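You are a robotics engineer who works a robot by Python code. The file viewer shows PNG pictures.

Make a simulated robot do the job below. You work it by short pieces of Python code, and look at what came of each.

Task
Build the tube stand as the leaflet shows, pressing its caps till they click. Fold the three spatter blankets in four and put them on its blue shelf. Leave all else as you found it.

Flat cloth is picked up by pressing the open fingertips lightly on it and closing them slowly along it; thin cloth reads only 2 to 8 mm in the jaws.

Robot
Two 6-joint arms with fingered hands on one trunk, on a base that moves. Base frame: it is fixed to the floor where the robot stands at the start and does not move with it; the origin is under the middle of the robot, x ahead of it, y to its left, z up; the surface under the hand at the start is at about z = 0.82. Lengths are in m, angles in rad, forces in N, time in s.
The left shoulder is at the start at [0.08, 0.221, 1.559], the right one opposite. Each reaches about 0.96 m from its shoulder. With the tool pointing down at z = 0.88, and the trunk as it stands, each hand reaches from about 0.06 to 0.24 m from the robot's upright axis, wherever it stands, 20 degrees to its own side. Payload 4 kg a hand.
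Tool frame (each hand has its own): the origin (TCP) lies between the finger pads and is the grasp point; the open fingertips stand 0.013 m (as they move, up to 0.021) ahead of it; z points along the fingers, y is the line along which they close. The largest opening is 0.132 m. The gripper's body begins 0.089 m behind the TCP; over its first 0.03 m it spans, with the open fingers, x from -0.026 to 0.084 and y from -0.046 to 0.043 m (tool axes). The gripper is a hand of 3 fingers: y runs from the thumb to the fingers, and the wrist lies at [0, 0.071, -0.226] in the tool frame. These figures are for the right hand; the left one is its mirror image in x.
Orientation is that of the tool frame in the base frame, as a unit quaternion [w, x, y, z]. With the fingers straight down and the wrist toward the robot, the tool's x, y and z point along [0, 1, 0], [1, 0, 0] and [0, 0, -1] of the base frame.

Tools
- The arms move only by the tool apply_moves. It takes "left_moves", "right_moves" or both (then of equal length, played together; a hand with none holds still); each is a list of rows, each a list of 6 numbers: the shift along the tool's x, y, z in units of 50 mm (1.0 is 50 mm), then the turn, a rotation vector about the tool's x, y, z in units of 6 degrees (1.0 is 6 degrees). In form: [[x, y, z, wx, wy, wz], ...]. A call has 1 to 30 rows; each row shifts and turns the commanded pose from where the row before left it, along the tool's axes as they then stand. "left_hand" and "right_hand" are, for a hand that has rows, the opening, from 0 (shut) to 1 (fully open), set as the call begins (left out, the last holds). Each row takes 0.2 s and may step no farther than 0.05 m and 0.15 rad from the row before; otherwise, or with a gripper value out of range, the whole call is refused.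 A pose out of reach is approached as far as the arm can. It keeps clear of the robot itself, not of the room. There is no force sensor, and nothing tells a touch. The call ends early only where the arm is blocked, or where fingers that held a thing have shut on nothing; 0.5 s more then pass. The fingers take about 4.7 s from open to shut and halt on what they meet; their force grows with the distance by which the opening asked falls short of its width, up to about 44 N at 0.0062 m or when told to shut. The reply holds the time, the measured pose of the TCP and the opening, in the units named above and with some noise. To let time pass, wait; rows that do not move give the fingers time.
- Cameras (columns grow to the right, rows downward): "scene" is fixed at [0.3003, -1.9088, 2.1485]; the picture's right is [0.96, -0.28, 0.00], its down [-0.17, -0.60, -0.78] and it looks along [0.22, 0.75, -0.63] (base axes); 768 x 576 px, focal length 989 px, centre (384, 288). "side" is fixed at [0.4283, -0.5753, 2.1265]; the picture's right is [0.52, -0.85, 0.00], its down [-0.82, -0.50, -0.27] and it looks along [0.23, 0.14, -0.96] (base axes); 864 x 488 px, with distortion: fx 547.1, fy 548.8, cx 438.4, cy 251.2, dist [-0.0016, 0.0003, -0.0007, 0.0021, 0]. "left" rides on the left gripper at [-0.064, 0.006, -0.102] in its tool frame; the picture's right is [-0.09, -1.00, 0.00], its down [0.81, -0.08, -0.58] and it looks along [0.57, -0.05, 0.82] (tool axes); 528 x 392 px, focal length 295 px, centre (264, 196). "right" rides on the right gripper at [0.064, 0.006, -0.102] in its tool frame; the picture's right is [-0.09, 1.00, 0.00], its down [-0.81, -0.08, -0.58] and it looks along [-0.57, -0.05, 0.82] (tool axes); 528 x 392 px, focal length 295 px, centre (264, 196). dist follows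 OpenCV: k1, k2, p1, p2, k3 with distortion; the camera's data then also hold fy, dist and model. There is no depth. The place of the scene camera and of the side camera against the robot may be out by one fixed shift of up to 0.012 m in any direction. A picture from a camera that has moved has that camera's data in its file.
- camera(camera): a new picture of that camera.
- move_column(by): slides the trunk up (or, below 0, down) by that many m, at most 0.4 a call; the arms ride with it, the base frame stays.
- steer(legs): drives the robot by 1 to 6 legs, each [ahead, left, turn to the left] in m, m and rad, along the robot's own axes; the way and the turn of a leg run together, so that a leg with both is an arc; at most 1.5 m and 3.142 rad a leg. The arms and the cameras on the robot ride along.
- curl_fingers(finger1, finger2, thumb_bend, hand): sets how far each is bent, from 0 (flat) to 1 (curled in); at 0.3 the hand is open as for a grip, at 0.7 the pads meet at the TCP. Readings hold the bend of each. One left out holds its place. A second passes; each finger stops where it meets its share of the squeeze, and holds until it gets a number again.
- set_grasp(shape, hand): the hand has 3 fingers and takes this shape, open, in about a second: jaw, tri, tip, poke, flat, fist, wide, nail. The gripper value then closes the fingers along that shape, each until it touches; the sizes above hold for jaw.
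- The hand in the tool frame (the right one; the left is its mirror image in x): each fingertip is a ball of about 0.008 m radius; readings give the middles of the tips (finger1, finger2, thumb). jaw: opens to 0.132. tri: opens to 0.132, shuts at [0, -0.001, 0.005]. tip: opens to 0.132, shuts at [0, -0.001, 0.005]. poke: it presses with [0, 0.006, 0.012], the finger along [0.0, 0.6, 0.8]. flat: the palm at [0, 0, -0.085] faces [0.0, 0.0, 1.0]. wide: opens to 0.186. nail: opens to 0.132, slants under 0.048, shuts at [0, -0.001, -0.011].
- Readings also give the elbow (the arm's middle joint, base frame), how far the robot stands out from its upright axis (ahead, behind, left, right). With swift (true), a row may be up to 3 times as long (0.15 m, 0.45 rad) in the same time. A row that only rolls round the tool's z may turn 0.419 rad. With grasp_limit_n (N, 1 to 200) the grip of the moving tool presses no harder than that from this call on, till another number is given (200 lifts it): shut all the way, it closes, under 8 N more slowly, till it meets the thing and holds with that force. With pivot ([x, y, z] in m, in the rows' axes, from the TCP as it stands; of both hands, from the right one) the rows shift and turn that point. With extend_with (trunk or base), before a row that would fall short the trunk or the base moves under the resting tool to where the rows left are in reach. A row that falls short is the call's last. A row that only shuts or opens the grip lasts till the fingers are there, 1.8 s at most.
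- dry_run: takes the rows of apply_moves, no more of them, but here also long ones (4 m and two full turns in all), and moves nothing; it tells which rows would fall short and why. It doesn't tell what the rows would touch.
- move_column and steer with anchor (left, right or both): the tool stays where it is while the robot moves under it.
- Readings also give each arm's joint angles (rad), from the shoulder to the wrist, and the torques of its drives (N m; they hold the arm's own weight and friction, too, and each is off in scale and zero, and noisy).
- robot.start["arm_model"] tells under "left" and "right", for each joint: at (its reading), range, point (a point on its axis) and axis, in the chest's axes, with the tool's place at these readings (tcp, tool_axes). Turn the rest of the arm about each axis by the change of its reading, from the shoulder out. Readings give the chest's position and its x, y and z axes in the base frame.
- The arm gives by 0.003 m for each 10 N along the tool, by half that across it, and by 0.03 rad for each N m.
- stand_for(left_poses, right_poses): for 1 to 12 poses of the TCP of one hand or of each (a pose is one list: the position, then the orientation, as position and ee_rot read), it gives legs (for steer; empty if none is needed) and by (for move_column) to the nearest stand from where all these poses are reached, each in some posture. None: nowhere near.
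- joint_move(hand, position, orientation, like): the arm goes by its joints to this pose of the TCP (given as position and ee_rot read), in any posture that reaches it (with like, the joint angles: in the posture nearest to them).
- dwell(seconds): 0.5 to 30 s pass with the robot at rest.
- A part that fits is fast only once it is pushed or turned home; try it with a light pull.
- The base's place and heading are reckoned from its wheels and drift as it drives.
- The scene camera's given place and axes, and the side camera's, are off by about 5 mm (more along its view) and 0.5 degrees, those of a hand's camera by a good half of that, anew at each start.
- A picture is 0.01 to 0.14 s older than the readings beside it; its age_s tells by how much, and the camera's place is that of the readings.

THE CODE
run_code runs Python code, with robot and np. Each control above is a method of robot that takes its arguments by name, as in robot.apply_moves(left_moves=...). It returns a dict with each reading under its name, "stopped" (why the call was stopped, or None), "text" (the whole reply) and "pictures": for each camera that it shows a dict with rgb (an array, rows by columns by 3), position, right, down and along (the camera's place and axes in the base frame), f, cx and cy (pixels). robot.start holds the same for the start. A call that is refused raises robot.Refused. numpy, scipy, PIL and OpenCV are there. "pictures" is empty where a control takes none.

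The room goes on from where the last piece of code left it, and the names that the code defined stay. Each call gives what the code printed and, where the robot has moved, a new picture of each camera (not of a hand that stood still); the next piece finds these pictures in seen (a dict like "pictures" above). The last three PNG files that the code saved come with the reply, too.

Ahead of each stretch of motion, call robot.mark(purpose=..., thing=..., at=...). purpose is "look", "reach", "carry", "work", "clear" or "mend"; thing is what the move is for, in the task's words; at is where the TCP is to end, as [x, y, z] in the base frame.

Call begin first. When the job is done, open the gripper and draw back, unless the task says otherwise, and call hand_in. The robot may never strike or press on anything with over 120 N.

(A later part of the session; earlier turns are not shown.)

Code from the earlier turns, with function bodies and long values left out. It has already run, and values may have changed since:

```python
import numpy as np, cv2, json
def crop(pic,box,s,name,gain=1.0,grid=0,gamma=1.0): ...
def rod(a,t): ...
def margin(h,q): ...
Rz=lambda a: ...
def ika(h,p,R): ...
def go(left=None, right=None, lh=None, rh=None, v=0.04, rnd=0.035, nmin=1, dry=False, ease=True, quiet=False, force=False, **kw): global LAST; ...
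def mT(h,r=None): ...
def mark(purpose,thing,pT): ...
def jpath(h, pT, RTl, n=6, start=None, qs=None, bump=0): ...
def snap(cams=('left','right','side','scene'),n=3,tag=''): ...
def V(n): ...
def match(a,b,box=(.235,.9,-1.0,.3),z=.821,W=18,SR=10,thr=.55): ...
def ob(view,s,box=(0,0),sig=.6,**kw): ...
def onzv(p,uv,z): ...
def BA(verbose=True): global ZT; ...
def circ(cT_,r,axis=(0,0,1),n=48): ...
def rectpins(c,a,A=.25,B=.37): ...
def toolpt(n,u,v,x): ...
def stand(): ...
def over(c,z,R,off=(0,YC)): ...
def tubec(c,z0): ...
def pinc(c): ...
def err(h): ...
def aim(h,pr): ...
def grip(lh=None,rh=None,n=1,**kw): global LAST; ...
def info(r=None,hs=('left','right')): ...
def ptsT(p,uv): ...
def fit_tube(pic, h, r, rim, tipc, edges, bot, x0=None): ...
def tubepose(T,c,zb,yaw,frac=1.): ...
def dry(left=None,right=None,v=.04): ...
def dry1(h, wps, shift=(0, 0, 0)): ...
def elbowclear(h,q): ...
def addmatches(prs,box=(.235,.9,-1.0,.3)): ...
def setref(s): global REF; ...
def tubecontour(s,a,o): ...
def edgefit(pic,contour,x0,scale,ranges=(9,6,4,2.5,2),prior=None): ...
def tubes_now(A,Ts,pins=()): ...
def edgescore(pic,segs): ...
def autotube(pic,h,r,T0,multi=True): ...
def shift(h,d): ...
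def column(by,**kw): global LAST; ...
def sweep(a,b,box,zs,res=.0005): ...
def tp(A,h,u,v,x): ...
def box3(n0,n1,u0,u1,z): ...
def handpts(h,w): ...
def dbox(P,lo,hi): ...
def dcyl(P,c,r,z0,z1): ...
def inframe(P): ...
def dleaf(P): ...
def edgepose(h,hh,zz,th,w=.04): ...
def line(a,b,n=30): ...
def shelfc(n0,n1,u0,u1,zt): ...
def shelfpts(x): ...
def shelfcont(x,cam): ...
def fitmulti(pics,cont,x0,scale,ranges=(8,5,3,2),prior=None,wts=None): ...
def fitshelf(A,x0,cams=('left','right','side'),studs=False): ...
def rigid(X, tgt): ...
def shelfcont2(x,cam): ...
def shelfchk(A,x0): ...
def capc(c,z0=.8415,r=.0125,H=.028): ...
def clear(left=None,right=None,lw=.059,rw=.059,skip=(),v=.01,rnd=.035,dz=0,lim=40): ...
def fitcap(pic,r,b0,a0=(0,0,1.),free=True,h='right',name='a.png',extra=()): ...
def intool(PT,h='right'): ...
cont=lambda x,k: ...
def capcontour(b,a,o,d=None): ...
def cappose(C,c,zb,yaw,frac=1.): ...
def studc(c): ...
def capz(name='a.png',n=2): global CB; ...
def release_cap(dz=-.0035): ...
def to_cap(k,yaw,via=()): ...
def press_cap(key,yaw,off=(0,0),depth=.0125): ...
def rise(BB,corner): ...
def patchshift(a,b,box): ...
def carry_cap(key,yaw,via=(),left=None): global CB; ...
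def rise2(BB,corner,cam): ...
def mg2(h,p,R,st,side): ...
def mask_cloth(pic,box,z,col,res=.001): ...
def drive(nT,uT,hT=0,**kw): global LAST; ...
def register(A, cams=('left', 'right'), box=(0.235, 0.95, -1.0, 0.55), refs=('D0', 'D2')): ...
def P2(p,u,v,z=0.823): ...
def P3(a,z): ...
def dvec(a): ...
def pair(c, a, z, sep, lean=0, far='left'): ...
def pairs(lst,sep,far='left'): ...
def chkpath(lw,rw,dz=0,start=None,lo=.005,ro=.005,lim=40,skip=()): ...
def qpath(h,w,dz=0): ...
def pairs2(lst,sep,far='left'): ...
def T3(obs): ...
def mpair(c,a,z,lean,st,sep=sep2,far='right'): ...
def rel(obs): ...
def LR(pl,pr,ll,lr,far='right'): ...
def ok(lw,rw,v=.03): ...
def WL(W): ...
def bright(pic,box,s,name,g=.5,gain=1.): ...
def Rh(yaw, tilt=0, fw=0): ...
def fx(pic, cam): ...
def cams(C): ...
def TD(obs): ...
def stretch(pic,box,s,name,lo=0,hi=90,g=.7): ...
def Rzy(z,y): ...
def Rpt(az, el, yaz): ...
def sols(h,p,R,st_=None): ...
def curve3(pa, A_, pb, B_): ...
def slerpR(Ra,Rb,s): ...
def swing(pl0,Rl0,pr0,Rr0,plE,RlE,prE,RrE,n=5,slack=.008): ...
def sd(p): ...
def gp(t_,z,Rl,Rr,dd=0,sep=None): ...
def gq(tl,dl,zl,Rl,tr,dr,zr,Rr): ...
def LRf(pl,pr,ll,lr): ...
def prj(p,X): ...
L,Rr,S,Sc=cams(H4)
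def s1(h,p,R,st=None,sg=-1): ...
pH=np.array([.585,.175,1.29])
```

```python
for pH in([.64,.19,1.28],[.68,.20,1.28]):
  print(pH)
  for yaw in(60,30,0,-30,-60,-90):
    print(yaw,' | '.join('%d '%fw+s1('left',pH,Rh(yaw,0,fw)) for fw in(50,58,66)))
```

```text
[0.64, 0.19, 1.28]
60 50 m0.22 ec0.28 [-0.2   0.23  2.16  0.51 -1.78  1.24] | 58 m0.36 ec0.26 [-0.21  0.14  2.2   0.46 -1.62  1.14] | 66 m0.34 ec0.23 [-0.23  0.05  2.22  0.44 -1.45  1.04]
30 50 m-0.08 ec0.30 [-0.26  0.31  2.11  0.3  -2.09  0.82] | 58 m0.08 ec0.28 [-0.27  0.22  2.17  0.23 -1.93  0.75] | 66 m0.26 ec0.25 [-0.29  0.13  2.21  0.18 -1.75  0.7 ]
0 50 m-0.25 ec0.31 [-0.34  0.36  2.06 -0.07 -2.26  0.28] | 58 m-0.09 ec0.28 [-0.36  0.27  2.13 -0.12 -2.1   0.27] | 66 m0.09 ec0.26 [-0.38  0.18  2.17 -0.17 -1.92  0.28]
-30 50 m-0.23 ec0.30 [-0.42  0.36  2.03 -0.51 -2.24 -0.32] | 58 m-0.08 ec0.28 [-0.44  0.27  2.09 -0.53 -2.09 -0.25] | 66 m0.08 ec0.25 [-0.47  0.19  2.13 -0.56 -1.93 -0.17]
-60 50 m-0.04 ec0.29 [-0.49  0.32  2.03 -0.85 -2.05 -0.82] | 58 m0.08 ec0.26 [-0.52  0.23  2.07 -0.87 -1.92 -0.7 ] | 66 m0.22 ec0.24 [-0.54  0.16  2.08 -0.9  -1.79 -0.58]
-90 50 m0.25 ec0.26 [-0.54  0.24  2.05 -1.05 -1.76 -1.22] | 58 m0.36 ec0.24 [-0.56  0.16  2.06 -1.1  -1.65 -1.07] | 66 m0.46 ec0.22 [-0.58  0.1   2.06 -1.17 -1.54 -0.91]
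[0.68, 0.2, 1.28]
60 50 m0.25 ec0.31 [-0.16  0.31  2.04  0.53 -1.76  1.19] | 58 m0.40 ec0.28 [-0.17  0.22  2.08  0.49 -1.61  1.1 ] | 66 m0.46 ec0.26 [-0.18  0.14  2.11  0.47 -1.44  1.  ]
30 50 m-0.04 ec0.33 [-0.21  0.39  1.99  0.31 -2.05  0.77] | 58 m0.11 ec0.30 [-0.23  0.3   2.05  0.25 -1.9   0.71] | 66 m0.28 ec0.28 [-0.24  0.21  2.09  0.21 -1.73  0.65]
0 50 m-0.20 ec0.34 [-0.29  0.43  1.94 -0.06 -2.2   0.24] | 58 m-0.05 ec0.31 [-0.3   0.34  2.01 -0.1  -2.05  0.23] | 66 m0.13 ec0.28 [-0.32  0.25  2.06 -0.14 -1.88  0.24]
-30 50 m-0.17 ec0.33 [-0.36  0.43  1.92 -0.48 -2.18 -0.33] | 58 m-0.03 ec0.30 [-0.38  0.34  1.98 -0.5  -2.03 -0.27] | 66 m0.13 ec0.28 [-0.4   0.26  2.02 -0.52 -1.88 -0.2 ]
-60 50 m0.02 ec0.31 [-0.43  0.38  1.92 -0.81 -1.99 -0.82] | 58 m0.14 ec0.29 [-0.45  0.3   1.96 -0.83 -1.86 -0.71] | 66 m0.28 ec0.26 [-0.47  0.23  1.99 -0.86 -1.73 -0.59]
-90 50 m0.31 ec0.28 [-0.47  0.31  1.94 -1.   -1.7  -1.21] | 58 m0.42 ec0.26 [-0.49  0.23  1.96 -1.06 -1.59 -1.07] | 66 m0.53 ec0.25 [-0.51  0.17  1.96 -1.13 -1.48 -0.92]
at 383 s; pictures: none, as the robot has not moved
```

```python
RF=Rpt(-20,42,-110)
lw=[((.595,.176,1.293),Rh(62,0,49)),((.61,.182,1.287),Rh(31,0,62)),((.618,.185,1.285),Rh(0,0,69)),((.618,.185,1.285),Rh(-30,0,69)),((.61,.182,1.285),Rh(-60,0,61)),((.598,.178,1.285),Rh(-88,0,52)),((.585,.175,1.285),RF)]
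pr,Rr_=np.array([.55,-.075,1.03]),Rpt(90,18,180)
rw=jpath('right',pr,Rr_,7)
for w in rw: print(w[0].round(3),w[1][:,2].round(2))
qpath('left',lw); qpath('right',rw)
clear(lw,rw,.005,.06)
print(ok(lw,rw,.045))
```

```text
[ 0.471 -0.087  1.105] [-0.09  0.15 -0.99]
[ 0.48  -0.077  1.084] [-0.15  0.3  -0.94]
[ 0.491 -0.068  1.067] [-0.2   0.46 -0.86]
[ 0.503 -0.062  1.054] [-0.21  0.62 -0.76]
[ 0.517 -0.061  1.045] [-0.18  0.76 -0.62]
[ 0.533 -0.065  1.037] [-0.11  0.88 -0.47]
[ 0.55  -0.075  1.03 ] [ 0.    0.95 -0.31]
   left [0.595 0.176 1.293] [-0.25  0.18  2.29  0.49 -1.83  1.35] m 0.18 ec 0.27
   left [0.61  0.182 1.287] [-0.31  0.13  2.27  0.2  -1.87  0.77] m 0.14 ec 0.25
   left [0.618 0.185 1.285] [-0.41  0.12  2.24 -0.2  -1.88  0.3 ] m 0.13 ec 0.24
   left [0.618 0.185 1.285] [-0.5   0.13  2.19 -0.59 -1.9  -0.14] m 0.11 ec 0.24
   left [0.61  0.182 1.285] [-0.57  0.17  2.14 -0.91 -1.92 -0.66] m 0.09 ec 0.24
   left [0.598 0.178 1.285] [-0.61  0.17  2.14 -1.1  -1.82 -1.17] m 0.19 ec 0.24
   left [0.585 0.175 1.285] [-0.5   0.09  2.3  -0.8  -1.62 -1.48] m 0.27 ec 0.23
   right [ 0.471 -0.087  1.105] [ 0.19 -0.02  2.03  0.84 -1.82  2.13] m 0.19 ec 0.22
   right [ 0.48  -0.077  1.084] [ 0.23  0.    1.89  0.93 -1.72  2.24] m 0.28 ec 0.23
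   right [ 0.491 -0.068  1.067] [ 0.28  0.02  1.76  1.03 -1.63  2.34] m 0.38 ec 0.24
   right [ 0.503 -0.062  1.054] [ 0.32  0.05  1.62  1.12 -1.53  2.45] m 0.48 ec 0.24
   right [ 0.517 -0.061  1.045] [ 0.36  0.07  1.49  1.21 -1.43  2.55] m 0.45 ec 0.25
   right [ 0.533 -0.065  1.037] [ 0.4   0.09  1.35  1.3  -1.34  2.66] m 0.34 ec 0.26
   right [ 0.55  -0.075  1.03 ] [ 0.44  0.11  1.22  1.39 -1.24  2.76] m 0.24 ec 0.27
left margin 0.08 jump 0.03 elbow 0.227 {}
right margin 0.09 jump 0.02 elbow 0.212 {}
hand-hand 201
dry: OK 29
True
at 383 s; pictures: scene, side
```

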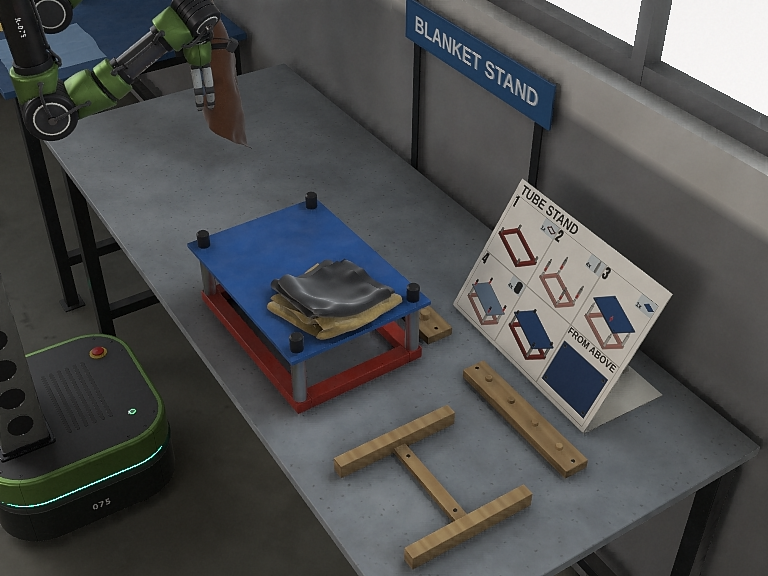

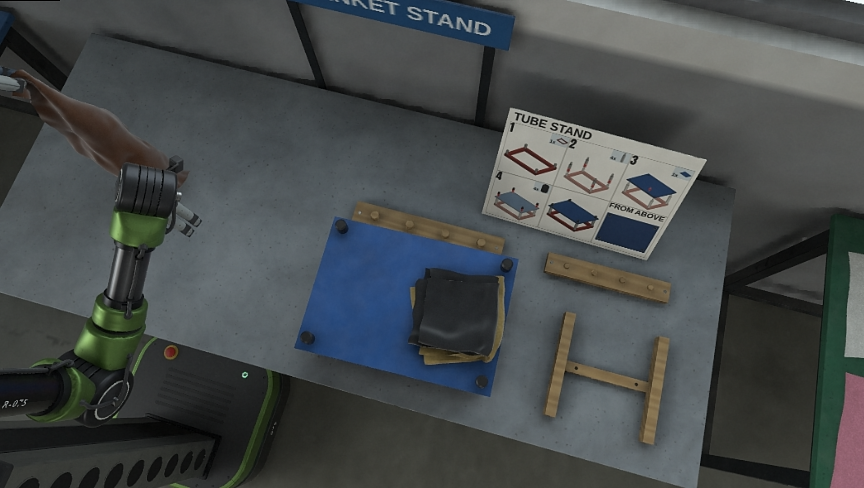

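```python
mark('reach','second corner of the brown spatter blanket',(.57,.11,.99))
r=go(lw,rw,rh=.45,v=.045)
LAST=robot.dwell(seconds=4)
H5=snap(('left','right','side','scene'),2)
L,Rr,S,Sc=cams(H5)
crop(S,(0,50,220,250),4.5,'a.png',gamma=.6,grid=10)
crop(Sc,(160,0,290,165),6,'b.png',gamma=.6,grid=10)
crop(Rr,(100,0,430,392),2.6,'c.png',gamma=.6,grid=20)
```

```text
left rows 29 margin 0.08 jump 0.15 q [-0.5   0.09  2.3  -0.8  -1.62 -1.48]
right rows 29 margin 0.1 jump 0.05 q [ 0.44  0.11  1.22  1.39 -1.24  2.76]
left T[0.5849 0.1734 1.2851] w0.0000 err(mm) [-0.1 -1.6  0.1] rot(deg) [ 0.  -0.1  0.2]
right T[ 0.5497 -0.0767  1.0306] w0.0586 err(mm) [-0.3 -1.7  0.6] rot(deg) [ 0.1  0.1 -0.1]
at 394 s; pictures: scene, right, left, side, a.png, b.png, c.png
```

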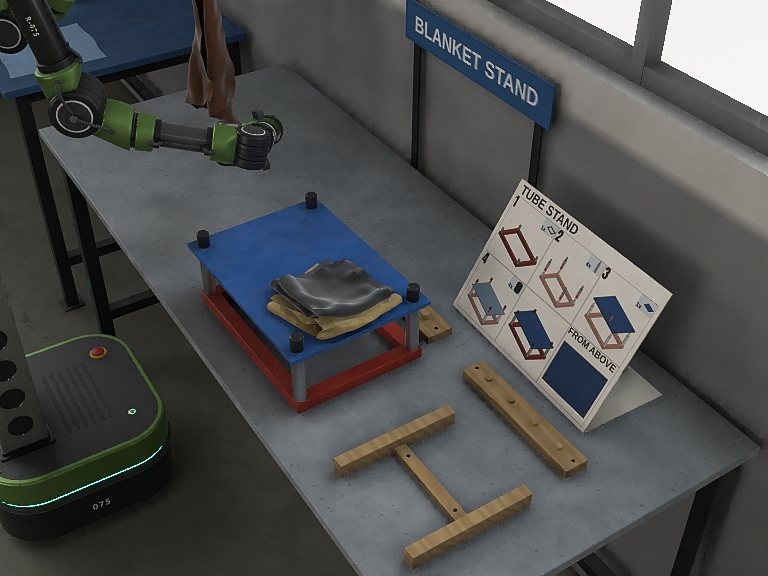

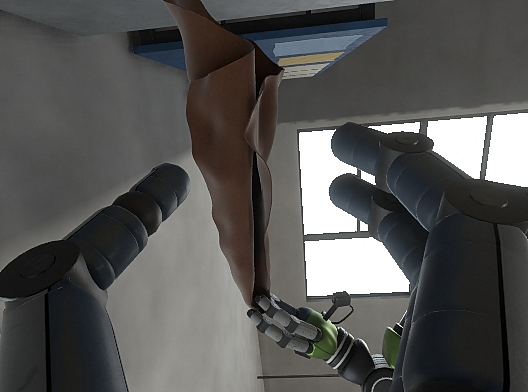

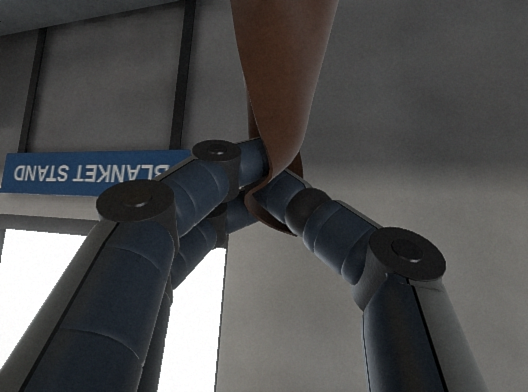

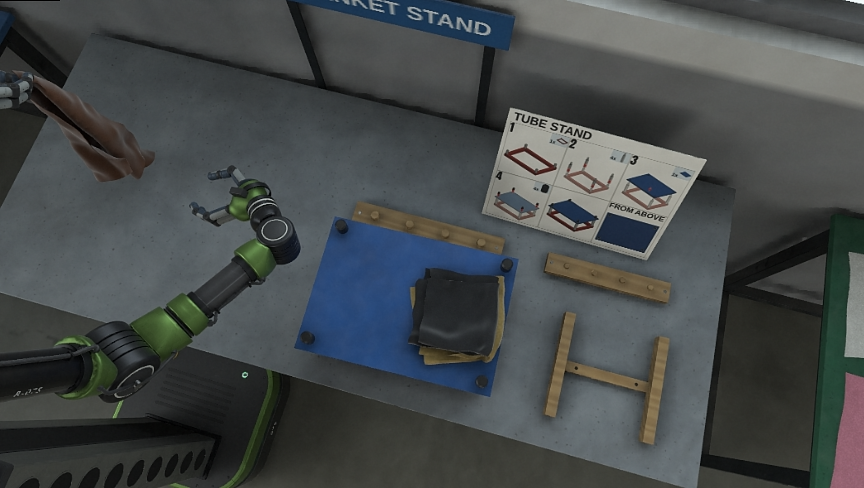

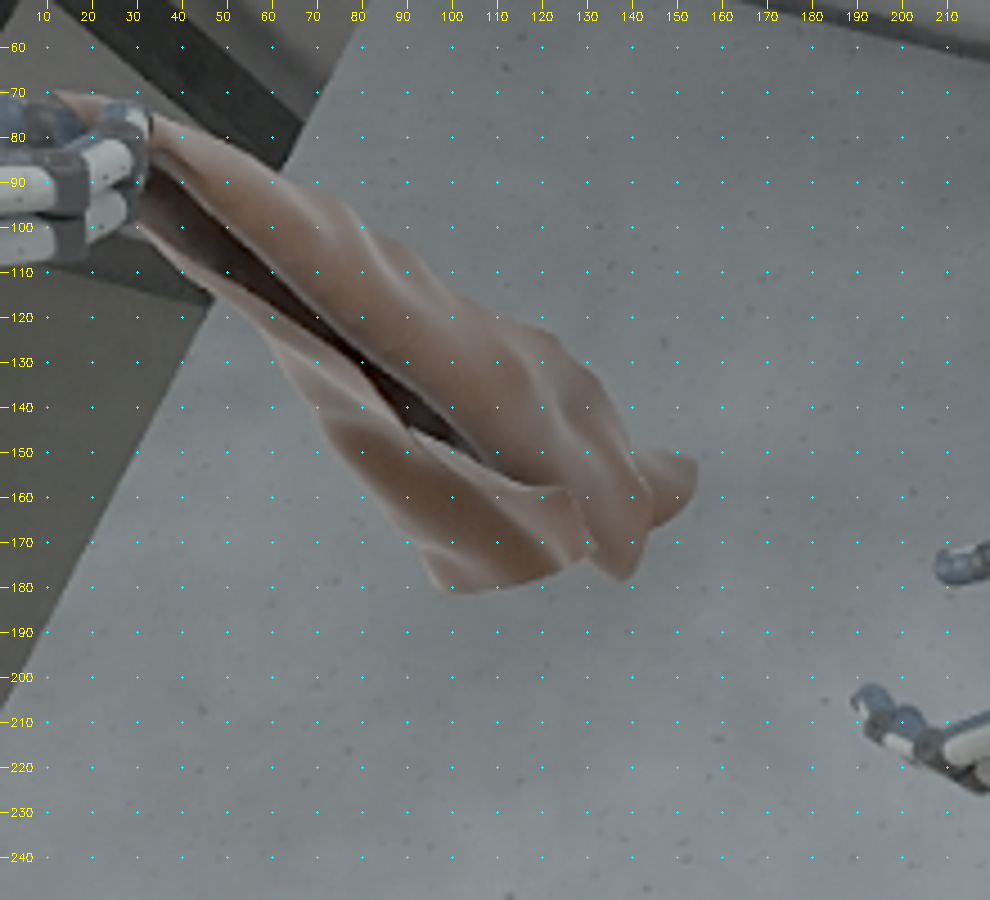

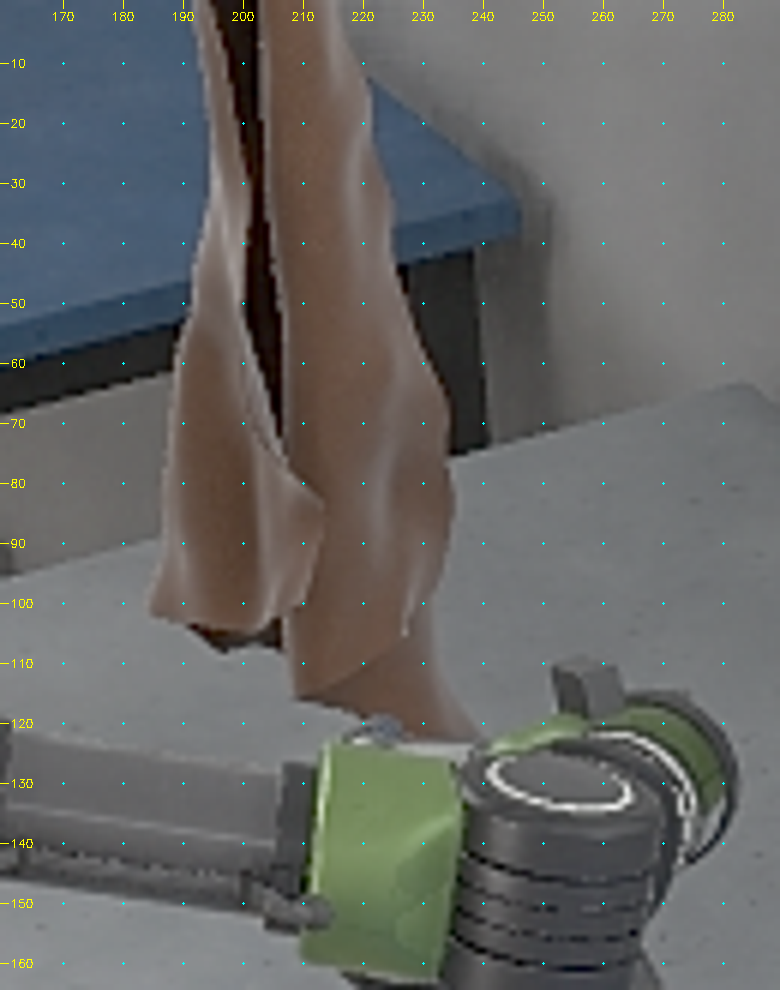

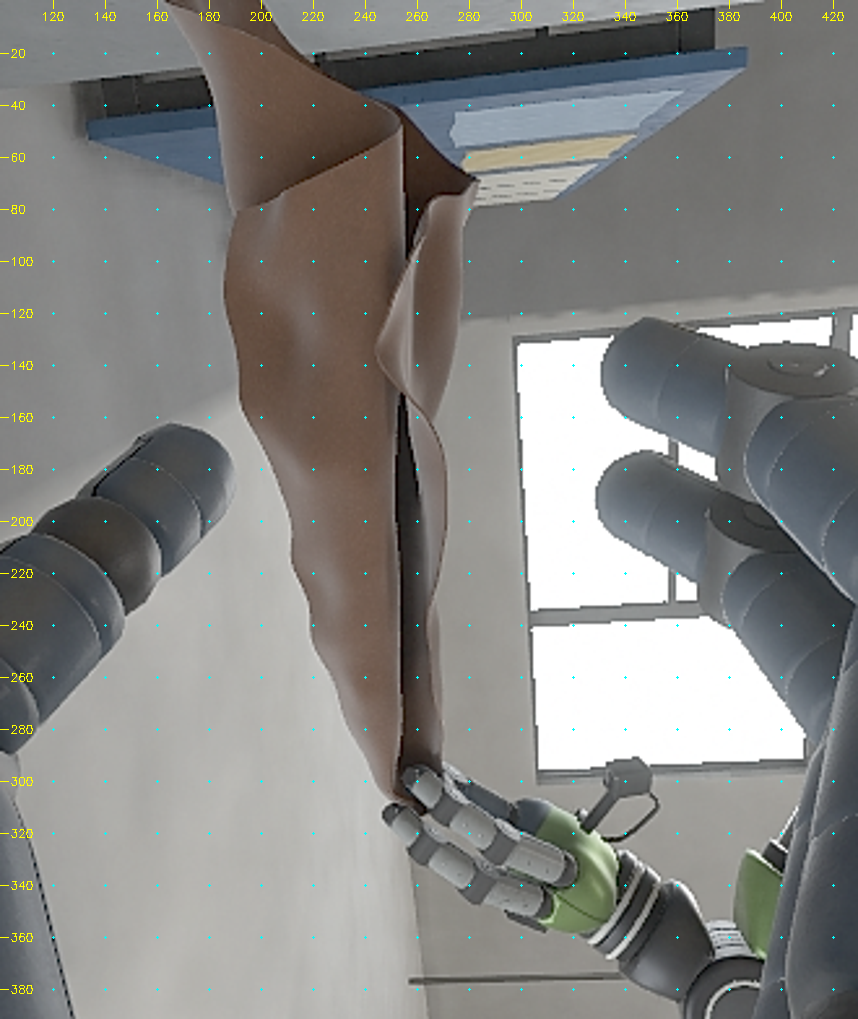

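```python
pL=mT('left')[0]
print('near tip',TD([(Rr,244,135),(S,126,158),(Sc,213,83)]))
print('far low',TD([(Rr,252,43),(S,138.5,178.5),(Sc,209,116)]))
print('far up',TD([(Rr,190,80),(S,144.5,160),(Sc,227,105)]))
print('near low',TD([(Rr,283,68),(S,100,181),(Sc,185,102)]))
print('near 2',TD([(Rr,264,76),(S,125,175),(Sc,203,104)]))
crop(Rr,(150,0,310,190),6,'a.png',gamma=.6,grid=10)
crop(S,(70,110,165,195),10,'b.png',gamma=.6,grid=5)
crop(Sc,(175,40,250,128),11,'c.png',gamma=.6,grid=5)
```

```text
near tip (array([0.5753, 0.129 , 1.0328]), array([2.8, 4.2, 6.1]), 'dist 0.256')
far low (array([0.5598, 0.1425, 0.9425]), array([3.3, 3.4, 5.1]), 'dist 0.345')
far up (array([0.6097, 0.1282, 0.9695]), array([14.9,  8.3,  7.4]), 'dist 0.320')
near low (array([0.5261, 0.2119, 0.9606]), array([1.6, 1.7, 2.9]), 'dist 0.332')
near 2 (array([0.5512, 0.1539, 0.9736]), array([3. , 2.9, 3.9]), 'dist 0.314')
at 394 s; pictures: a.png, b.png, c.png
```

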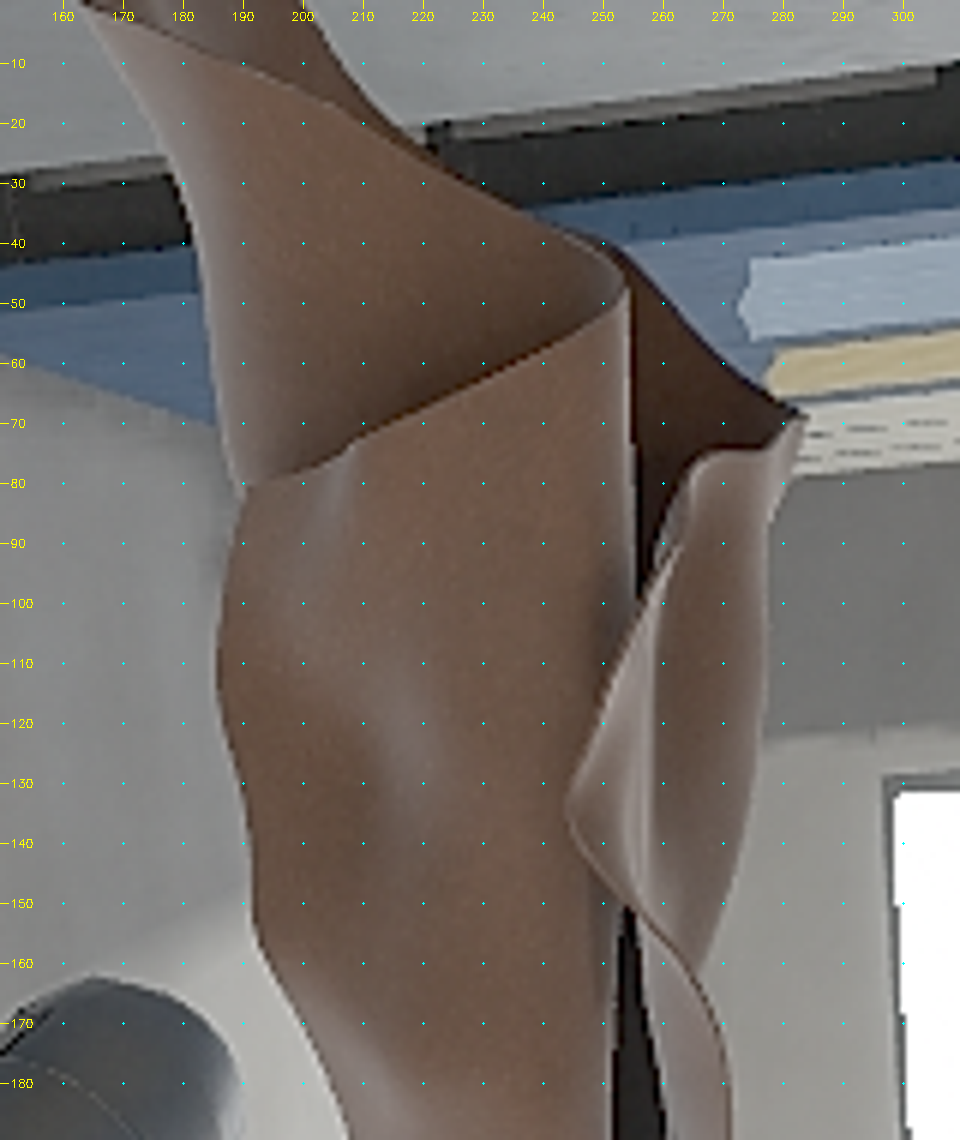

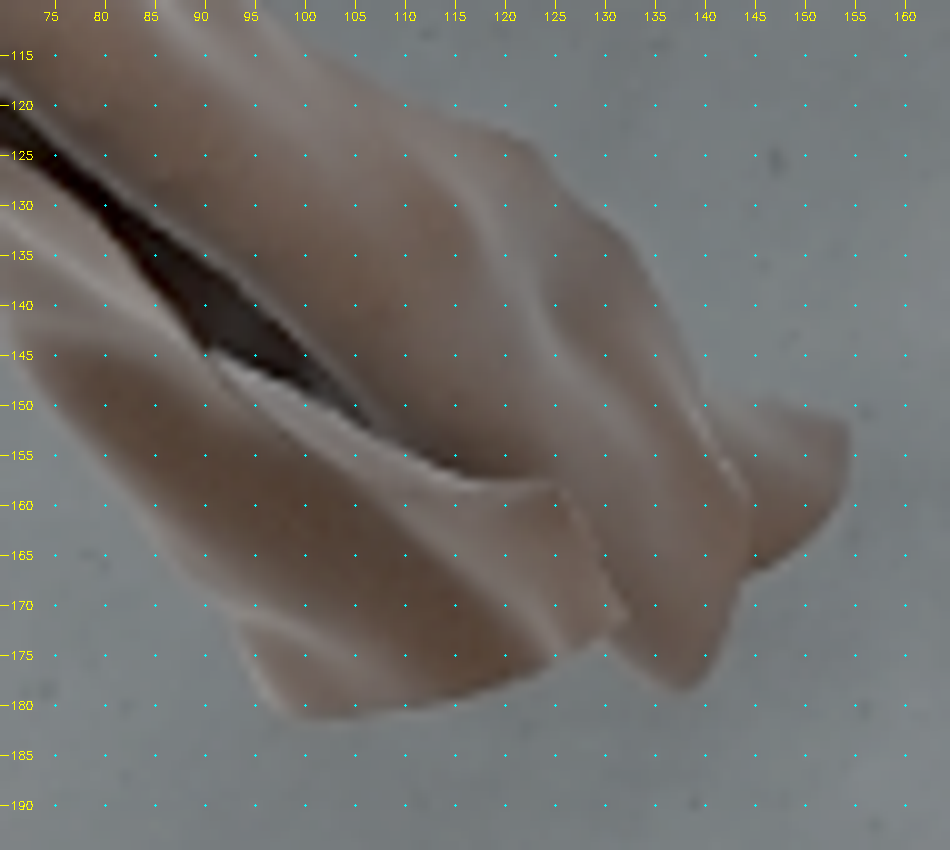

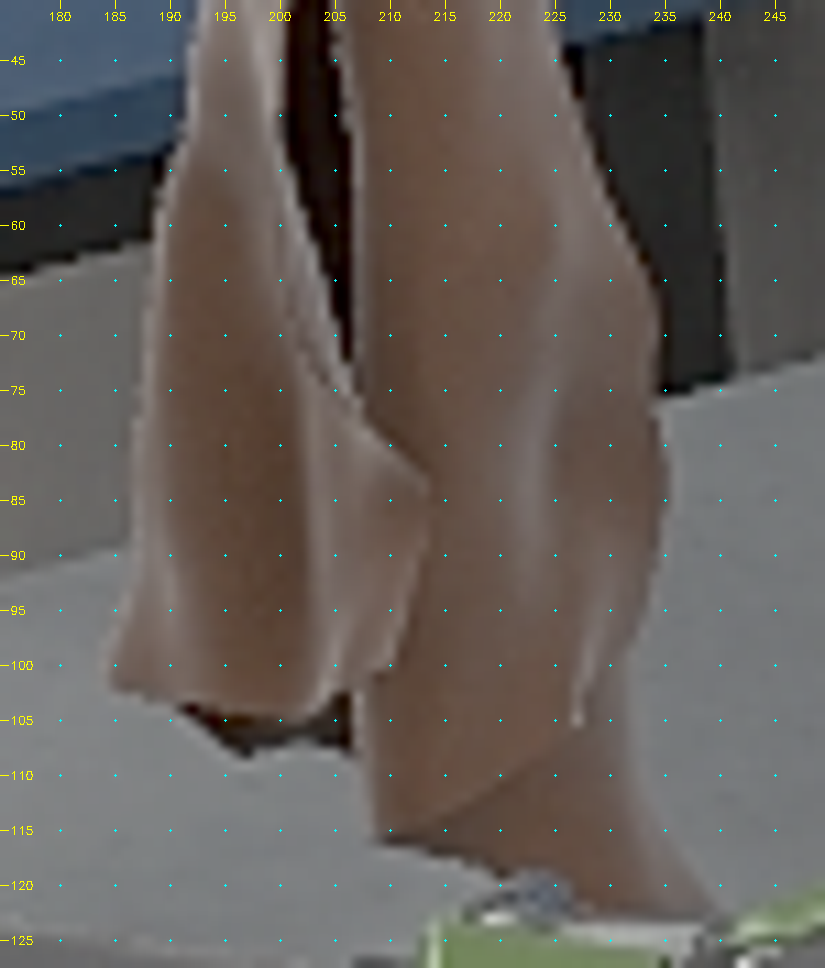

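```python
LAST=robot.dwell(seconds=5)
H6=snap(('right','side','scene'),2)
L,Rr,S,Sc=cams(H6)
crop(Rr,(150,0,310,190),6,'a.png',gamma=.6,grid=10)
crop(S,(70,110,165,195),10,'b.png',gamma=.6,grid=5)
crop(Sc,(175,40,250,128),11,'c.png',gamma=.6,grid=5)
for p in[(.58,.12,.99),(.50,.14,.99)]:
    print(p)
    for az in(90,100,110,120,130):
        print('  az',az,' | '.join('el%d r%d '%(el,ro)+s1('right',p,Rpt(az,el,az+90)@rod([0,0,1],np.radians(ro))) for el,ro in((5,0),(25,0),(10,-20),(10,20))))
```

```text
(0.58, 0.12, 0.99)
  az 90 el5 r0 m0.61 ec0.30 [-0.02  0.24  0.74  1.97 -0.94  2.4 ] | el25 r0 m0.20 ec0.25 [-0.07  0.09  1.2   1.38 -0.71  2.81] | el10 r-20 m0.64 ec0.31 [-0.02  0.27  0.67  2.08 -1.09  1.99] | el10 r20 m-0.09 ec0.27 [-0.04  0.15  1.02  1.46 -0.76  3.09]
  az 100 el5 r0 m0.32 ec0.37 [ 0.    0.47  0.36  1.9  -1.14  2.29] | el25 r0 m0.29 ec0.29 [-0.04  0.21  1.05  1.39 -0.89  2.71] | el10 r-20 none | el10 r20 m0.01 ec0.31 [-0.01  0.29  0.83  1.44 -0.94  2.99]
  az 110 el5 r0 none | el25 r0 m0.40 ec0.33 [-0.03  0.34  0.86  1.39 -1.05  2.6 ] | el10 r-20 none | el10 r20 m0.18 ec0.37 [-0.01  0.48  0.51  1.45 -1.08  2.82]
  az 120 el5 r0 none | el25 r0 m0.53 ec0.38 [-0.04  0.52  0.57  1.39 -1.19  2.45] | el10 r-20 none | el10 r20 none
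  az 130 el5 r0 none | el25 r0 none | el10 r-20 none | el10 r20 none
(0.5, 0.14, 0.99)
  az 90 el5 r0 m0.55 ec0.22 [-0.09 -0.02  1.08  1.97 -0.85  2.46] | el25 r0 m0.13 ec0.19 [-0.16 -0.12  1.43  1.36 -0.63  2.87] | el10 r-20 m0.78 ec0.22 [-0.09  0.    1.04  2.08 -1.    2.05] | el10 r20 m-0.12 ec0.20 [-0.11 -0.07  1.29  1.43 -0.7  -3.12]
  az 100 el5 r0 m0.50 ec0.25 [-0.06  0.1   0.93  1.83 -1.03  2.5 ] | el25 r0 m0.21 ec0.21 [-0.11 -0.02  1.34  1.36 -0.84  2.8 ] | el10 r-20 m0.84 ec0.26 [-0.05  0.13  0.89  1.95 -1.17  2.11] | el10 r20 m-0.10 ec0.23 [-0.08  0.03  1.17  1.4  -0.89  3.11]
  az 110 el5 r0 m0.52 ec0.30 [-0.04  0.25  0.73  1.75 -1.2   2.48] | el25 r0 m0.28 ec0.24 [-0.1   0.08  1.21  1.35 -1.02  2.73] | el10 r-20 m0.63 ec0.31 [-0.04  0.28  0.66  1.85 -1.34  2.09] | el10 r20 m-0.03 ec0.27 [-0.06  0.15  1.02  1.37 -1.06  3.03]
  az 120 el5 r0 m0.24 ec0.38 [-0.05  0.51  0.27  1.69 -1.36  2.3 ] | el25 r0 m0.35 ec0.28 [-0.1   0.2   1.07  1.33 -1.17  2.65] | el10 r-20 none | el10 r20 m0.07 ec0.31 [-0.07  0.29  0.83  1.34 -1.2   2.94]
  az 130 el5 r0 none | el25 r0 m0.45 ec0.32 [-0.11  0.32  0.88  1.31 -1.31  2.55] | el10 r-20 none | el10 r20 m0.22 ec0.37 [-0.09  0.48  0.52  1.32 -1.3   2.78]
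at 399 s; pictures: scene, side, a.png, b.png, c.png
```

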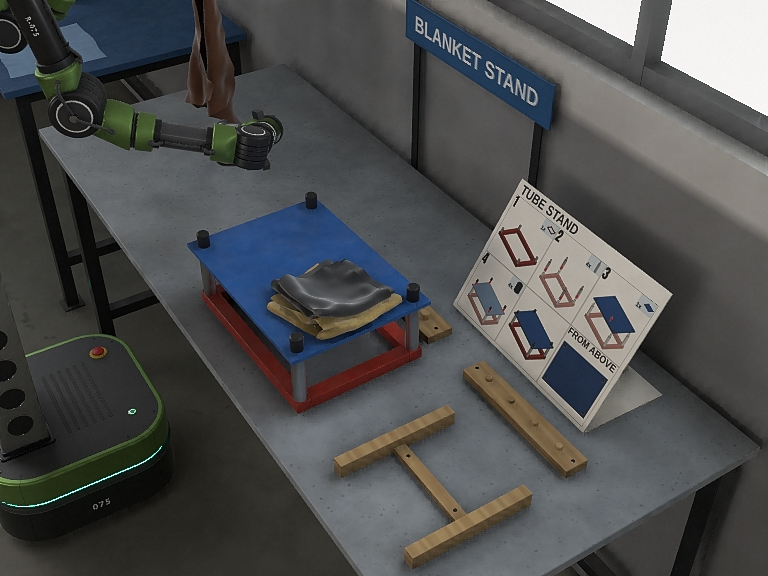

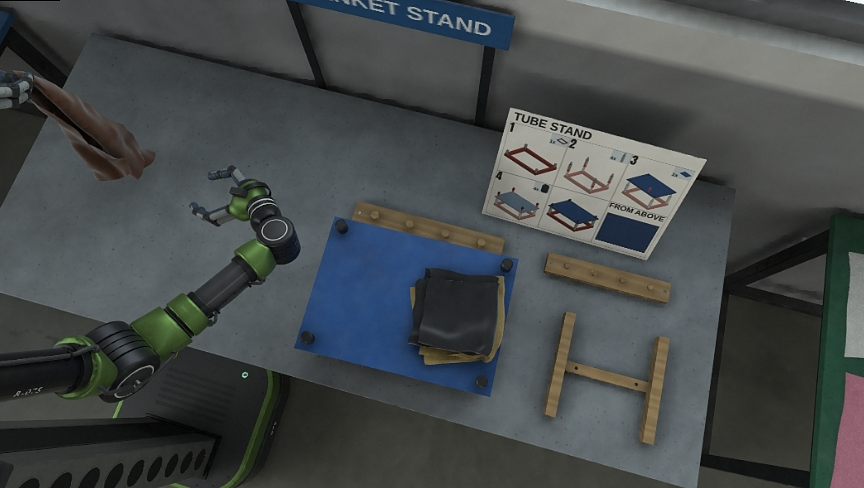

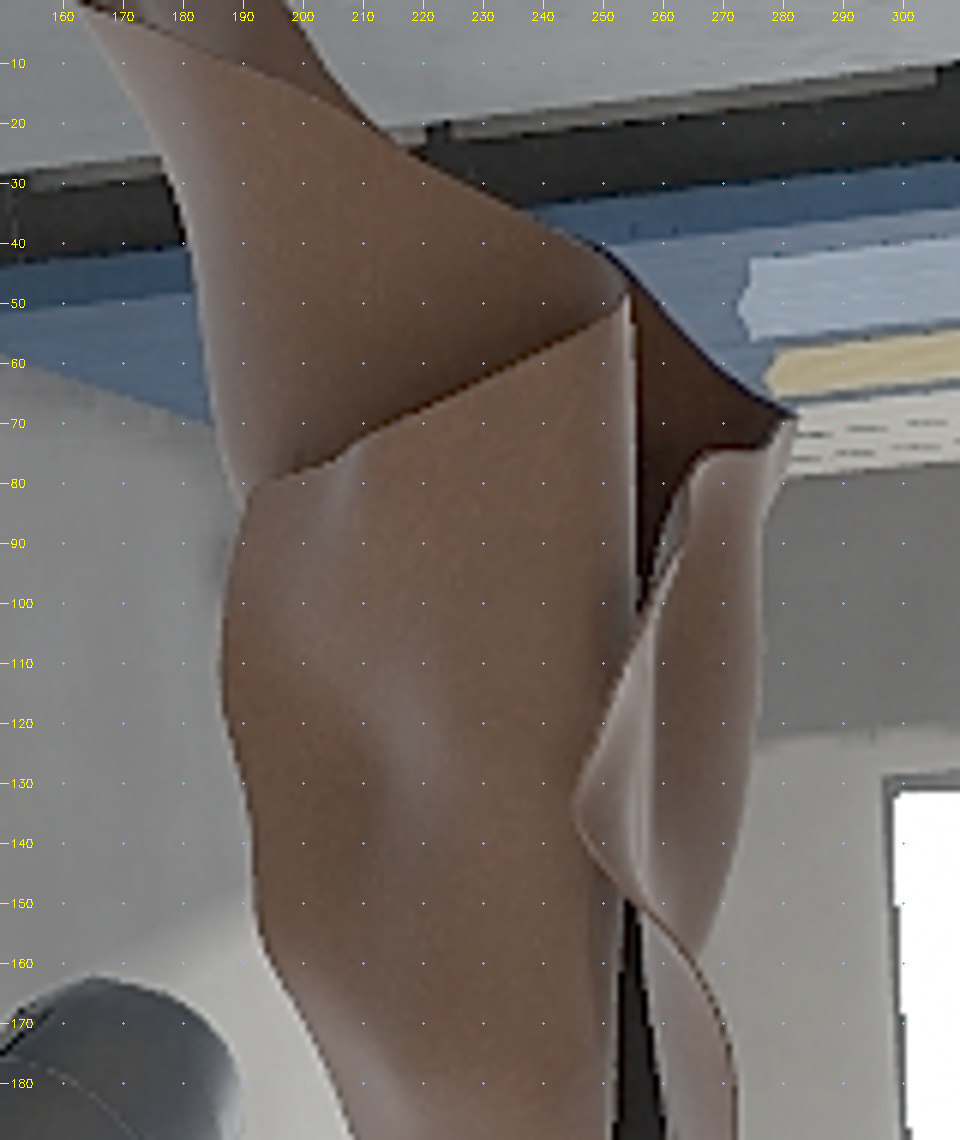

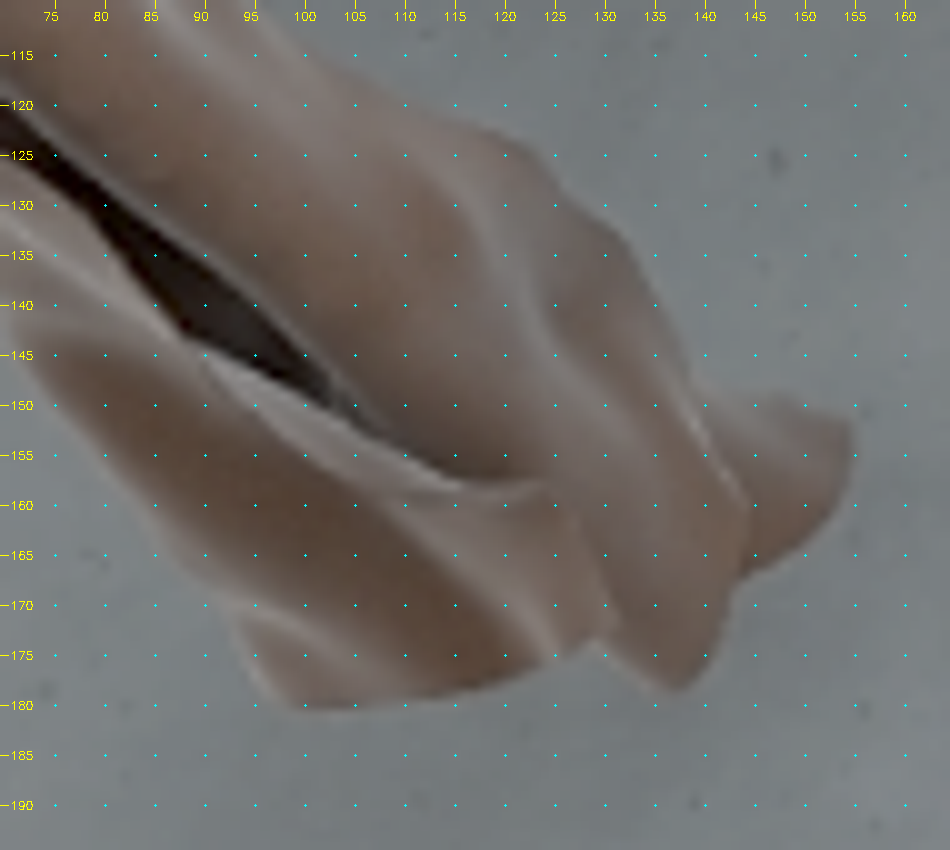

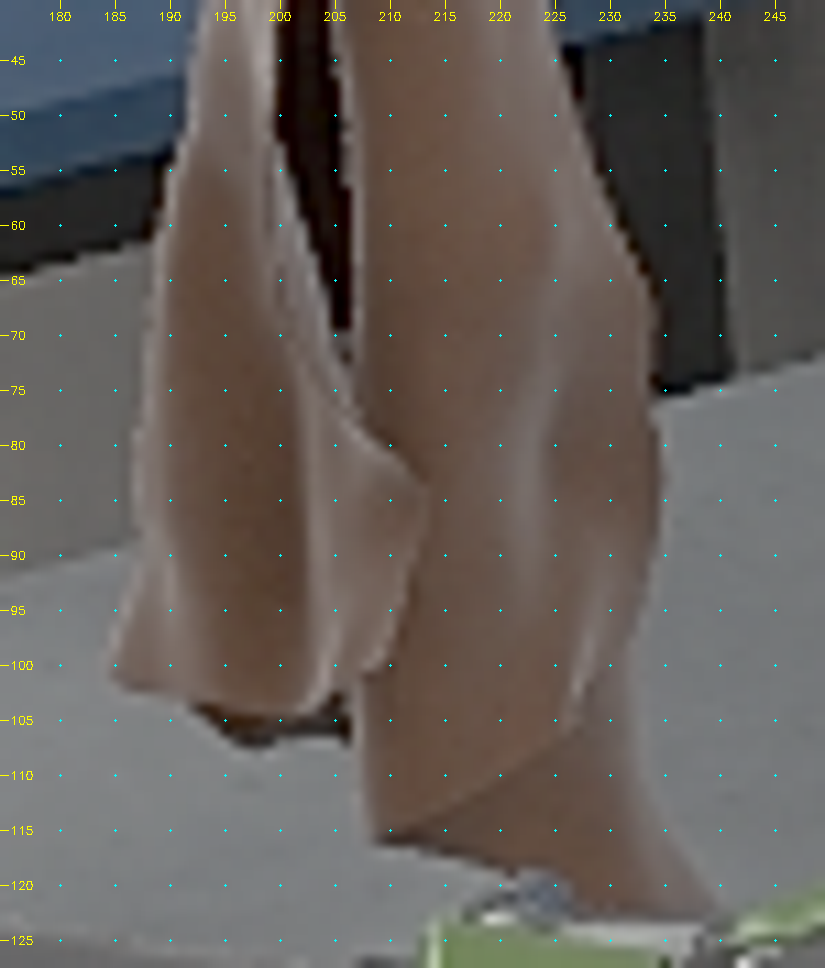

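```python
def tips(h,r=None):
    r=r or LAST; p,R=mT(h,r); return [p+R@np.array(t) for t in r[h+'_fingertips']]
for t in tips('right',H6['r']): print(t.round(3),prj(S,t).round(1),prj(Sc,t).round(1),prj(Rr,t).round(1))
for t in tips('left',H6['r']): print(t.round(3),prj(S,t).round(1),prj(Sc,t).round(1),prj(Rr,t).round(1))
for nm,o in dict(neartip=[(Rr,245.5,135),(S,124.5,157.5),(Sc,213,83.5)],nearcorner=[(Rr,258.5,93),(S,131.5,171.5),(Sc,209.5,100)],farlow=[(Rr,253,48),(S,137,178.5),(Sc,209,116)],
   hem1=[(Rr,207,75),(S,144.5,161),(Sc,226.5,105.5)],hem2=[(Rr,190.5,81),(S,140,151),(Sc,231,100)],hem3=[(Rr,186.5,112),(S,132,133),(Sc,234.7,82)],hem4=[(Rr,192,153),(S,122,123),(Sc,234,68)],nearlow=[(Rr,282,69),(S,99,180),(Sc,184.7,102)]).items():
    print(nm,TD(o),'RS',T3(o[:2]),'SSc',T3(o[1:]))
print('hem edge'); curve3(Rr,[(190.5,81),(187.5,97),(186.5,112),(190,135),(192,153),(204,180)],S,[(144.5,161),(140,151),(137,141),(132,133),(122,123),(108,119),(97,112),(88,102)])
crop(S,(170,150,260,240),8,'a.png',gamma=.6,grid=5)
```

```text
[ 0.513 -0.076  1.018] [201.5 210.7] [226.6 134.2] [350.1 142.8]
[ 0.512 -0.069  1.04 ] [193.7 206.5] [223.9 124.3] [347.8 190.3]
[ 0.589 -0.073  1.029] [211.6 176.7] [256.  120.4] [169.9 184.5]
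[0.58  0.175 1.272] [25.1 88.9] [197.4 -18.2] [262.1 298.4]
[0.595 0.165 1.291] [26.3 77.4] [203.9 -26.1] [253.5 314.1]
[0.588 0.177 1.283] [22.  81.7] [199.6 -23.5] [257.7 303.6]
neartip (array([0.575 , 0.1313, 1.0325]), array([2. , 3. , 4.1]), 'dist 0.256') RS (array([0.5753, 0.1293, 1.0305]), array([1., 1.])) SSc (array([0.5715, 0.1216, 1.0419]), array([1.7, 1.7]))
nearcorner (array([0.5589, 0.1303, 0.992 ]), array([4.1, 2.7, 4.6]), 'dist 0.297') RS (array([0.5585, 0.1292, 0.9894]), array([2.4, 2.4])) SSc (array([0.5567, 0.1209, 1.0022]), array([1., 1.]))
farlow (array([0.5587, 0.1423, 0.9456]), array([1.5, 1.9, 2.5]), 'dist 0.342') RS (array([0.5592, 0.1413, 0.9445]), array([1., 1.])) SSc (array([0.5573, 0.1378, 0.9506]), array([1.5, 1.5]))
hem1 (array([0.6027, 0.1292, 0.9677]), array([4.4, 3.5, 3.3]), 'dist 0.321') RS (array([0.6033, 0.128 , 0.9663]), array([3.5, 3.5])) SSc (array([0.5974, 0.1216, 0.9755]), array([0.4, 0.4]))
hem2 (array([0.6236, 0.1477, 0.9696]), array([5.9, 4.4, 2.8]), 'dist 0.319') RS (array([0.6243, 0.1466, 0.9687]), array([5., 5.])) SSc (array([0.6182, 0.1421, 0.9755]), array([1., 1.]))
hem3 (array([0.6442, 0.163 , 1.0035]), array([2.6, 3.3, 5. ]), 'dist 0.288') RS (array([0.6445, 0.1611, 1.001 ]), array([1., 1.])) SSc (array([0.6389, 0.1505, 1.0157]), array([1.6, 1.6]))
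hem4 (array([0.6438, 0.1577, 1.0486]), array([0.2, 1.6, 1.8]), 'dist 0.244') RS (array([0.6446, 0.1572, 1.0486]), array([0.8, 0.8])) SSc (array([0.6435, 0.157 , 1.0493]), array([1.7, 1.7]))
nearlow (array([0.5271, 0.2148, 0.9605]), array([0.7, 1.8, 2.2]), 'dist 0.332') RS (array([0.5278, 0.2135, 0.96  ]), array([0.5, 0.5])) SSc (array([0.5258, 0.2112, 0.9641]), array([1.7, 1.7]))
hem edge
    [0.6326 0.1586 0.9681] [0.1 0.1]
    [0.6383 0.1568 0.9848] [0. 0.]
    [0.6727 0.2633 1.0011] [0. 0.]
    [0.6522 0.1903 1.0297] [0. 0.]
    [0.6452 0.1618 1.0491] [0. 0.]
    [0.6447 0.1964 1.092 ] [0. 0.]
at 399 s; pictures: a.png
```

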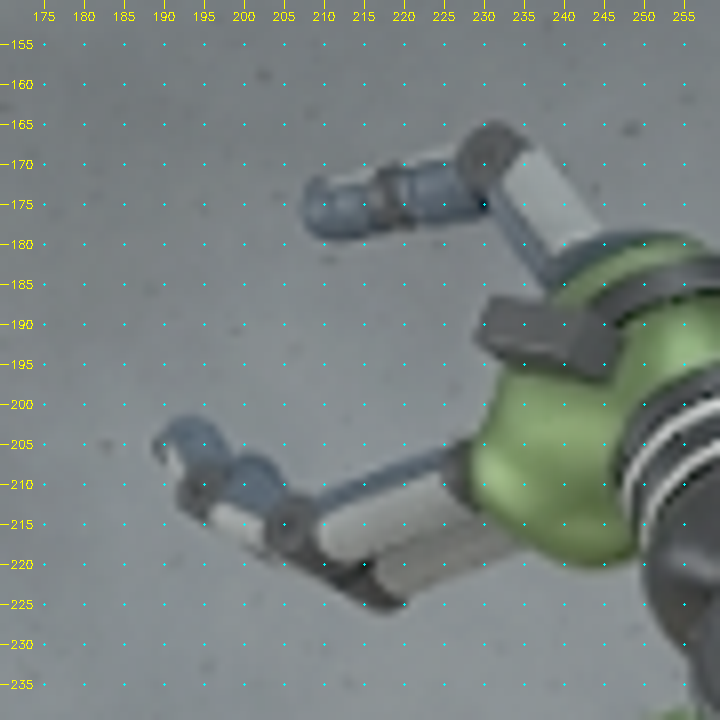

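```python
Rq=Rpt(85,15,175)
P=np.array([.562,.141,1.018])
rw=[(P-Rq[:,2]*.062,Rq)]
clear(None,rw,.005,.04)
if ok(None,rw,.03):
    mark('reach','second corner of the brown spatter blanket',P)
    go(None,rw,rh=.28,v=.03)
H7=snap(('right','side','scene'),2)
L,Rr,S,Sc=cams(H7)
crop(Rr,(150,0,370,260),4,'a.png',gamma=.6,grid=10)
crop(S,(70,110,175,205),10,'b.png',gamma=.6,grid=5)
crop(Sc,(175,40,250,128),11,'c.png',gamma=.6,grid=5)
```

```text
right margin 0.16 jump 0.03 elbow 0.218 {}
dry: OK 7
right rows 7 margin 0.16 jump 0.09 q [ 0.04 -0.02  1.35  1.52 -0.78  2.84]
Traceback (most recent call last):
  File "code201", line 7, in <module>
    go(None,rw,rh=.28,v=.03)
    ~~^^^^^^^^^^^^^^^^^^^^^^
  File "code9", line 82, in go
    if not quiet or r['stopped']: show(r,list(W))
                                  ~~~~^^^^^^^^^^^
  File "code9", line 55, in show
    p,R=pose(h,r); s='%s T%s w%.4f'%(h,toT(p),r[h+'_gripper_width'])
        ~~~~^^^^^
  File "code9", line 11, in pose
    r=r or LAST; return np.array(r[h+'_position']),Rq(r[h+'_ee_rot'])
                                                   ~~^^^^^^^^^^^^^^^^
TypeError: 'numpy.ndarray' object is not callable
at 401 s; pictures: scene, right, side
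```

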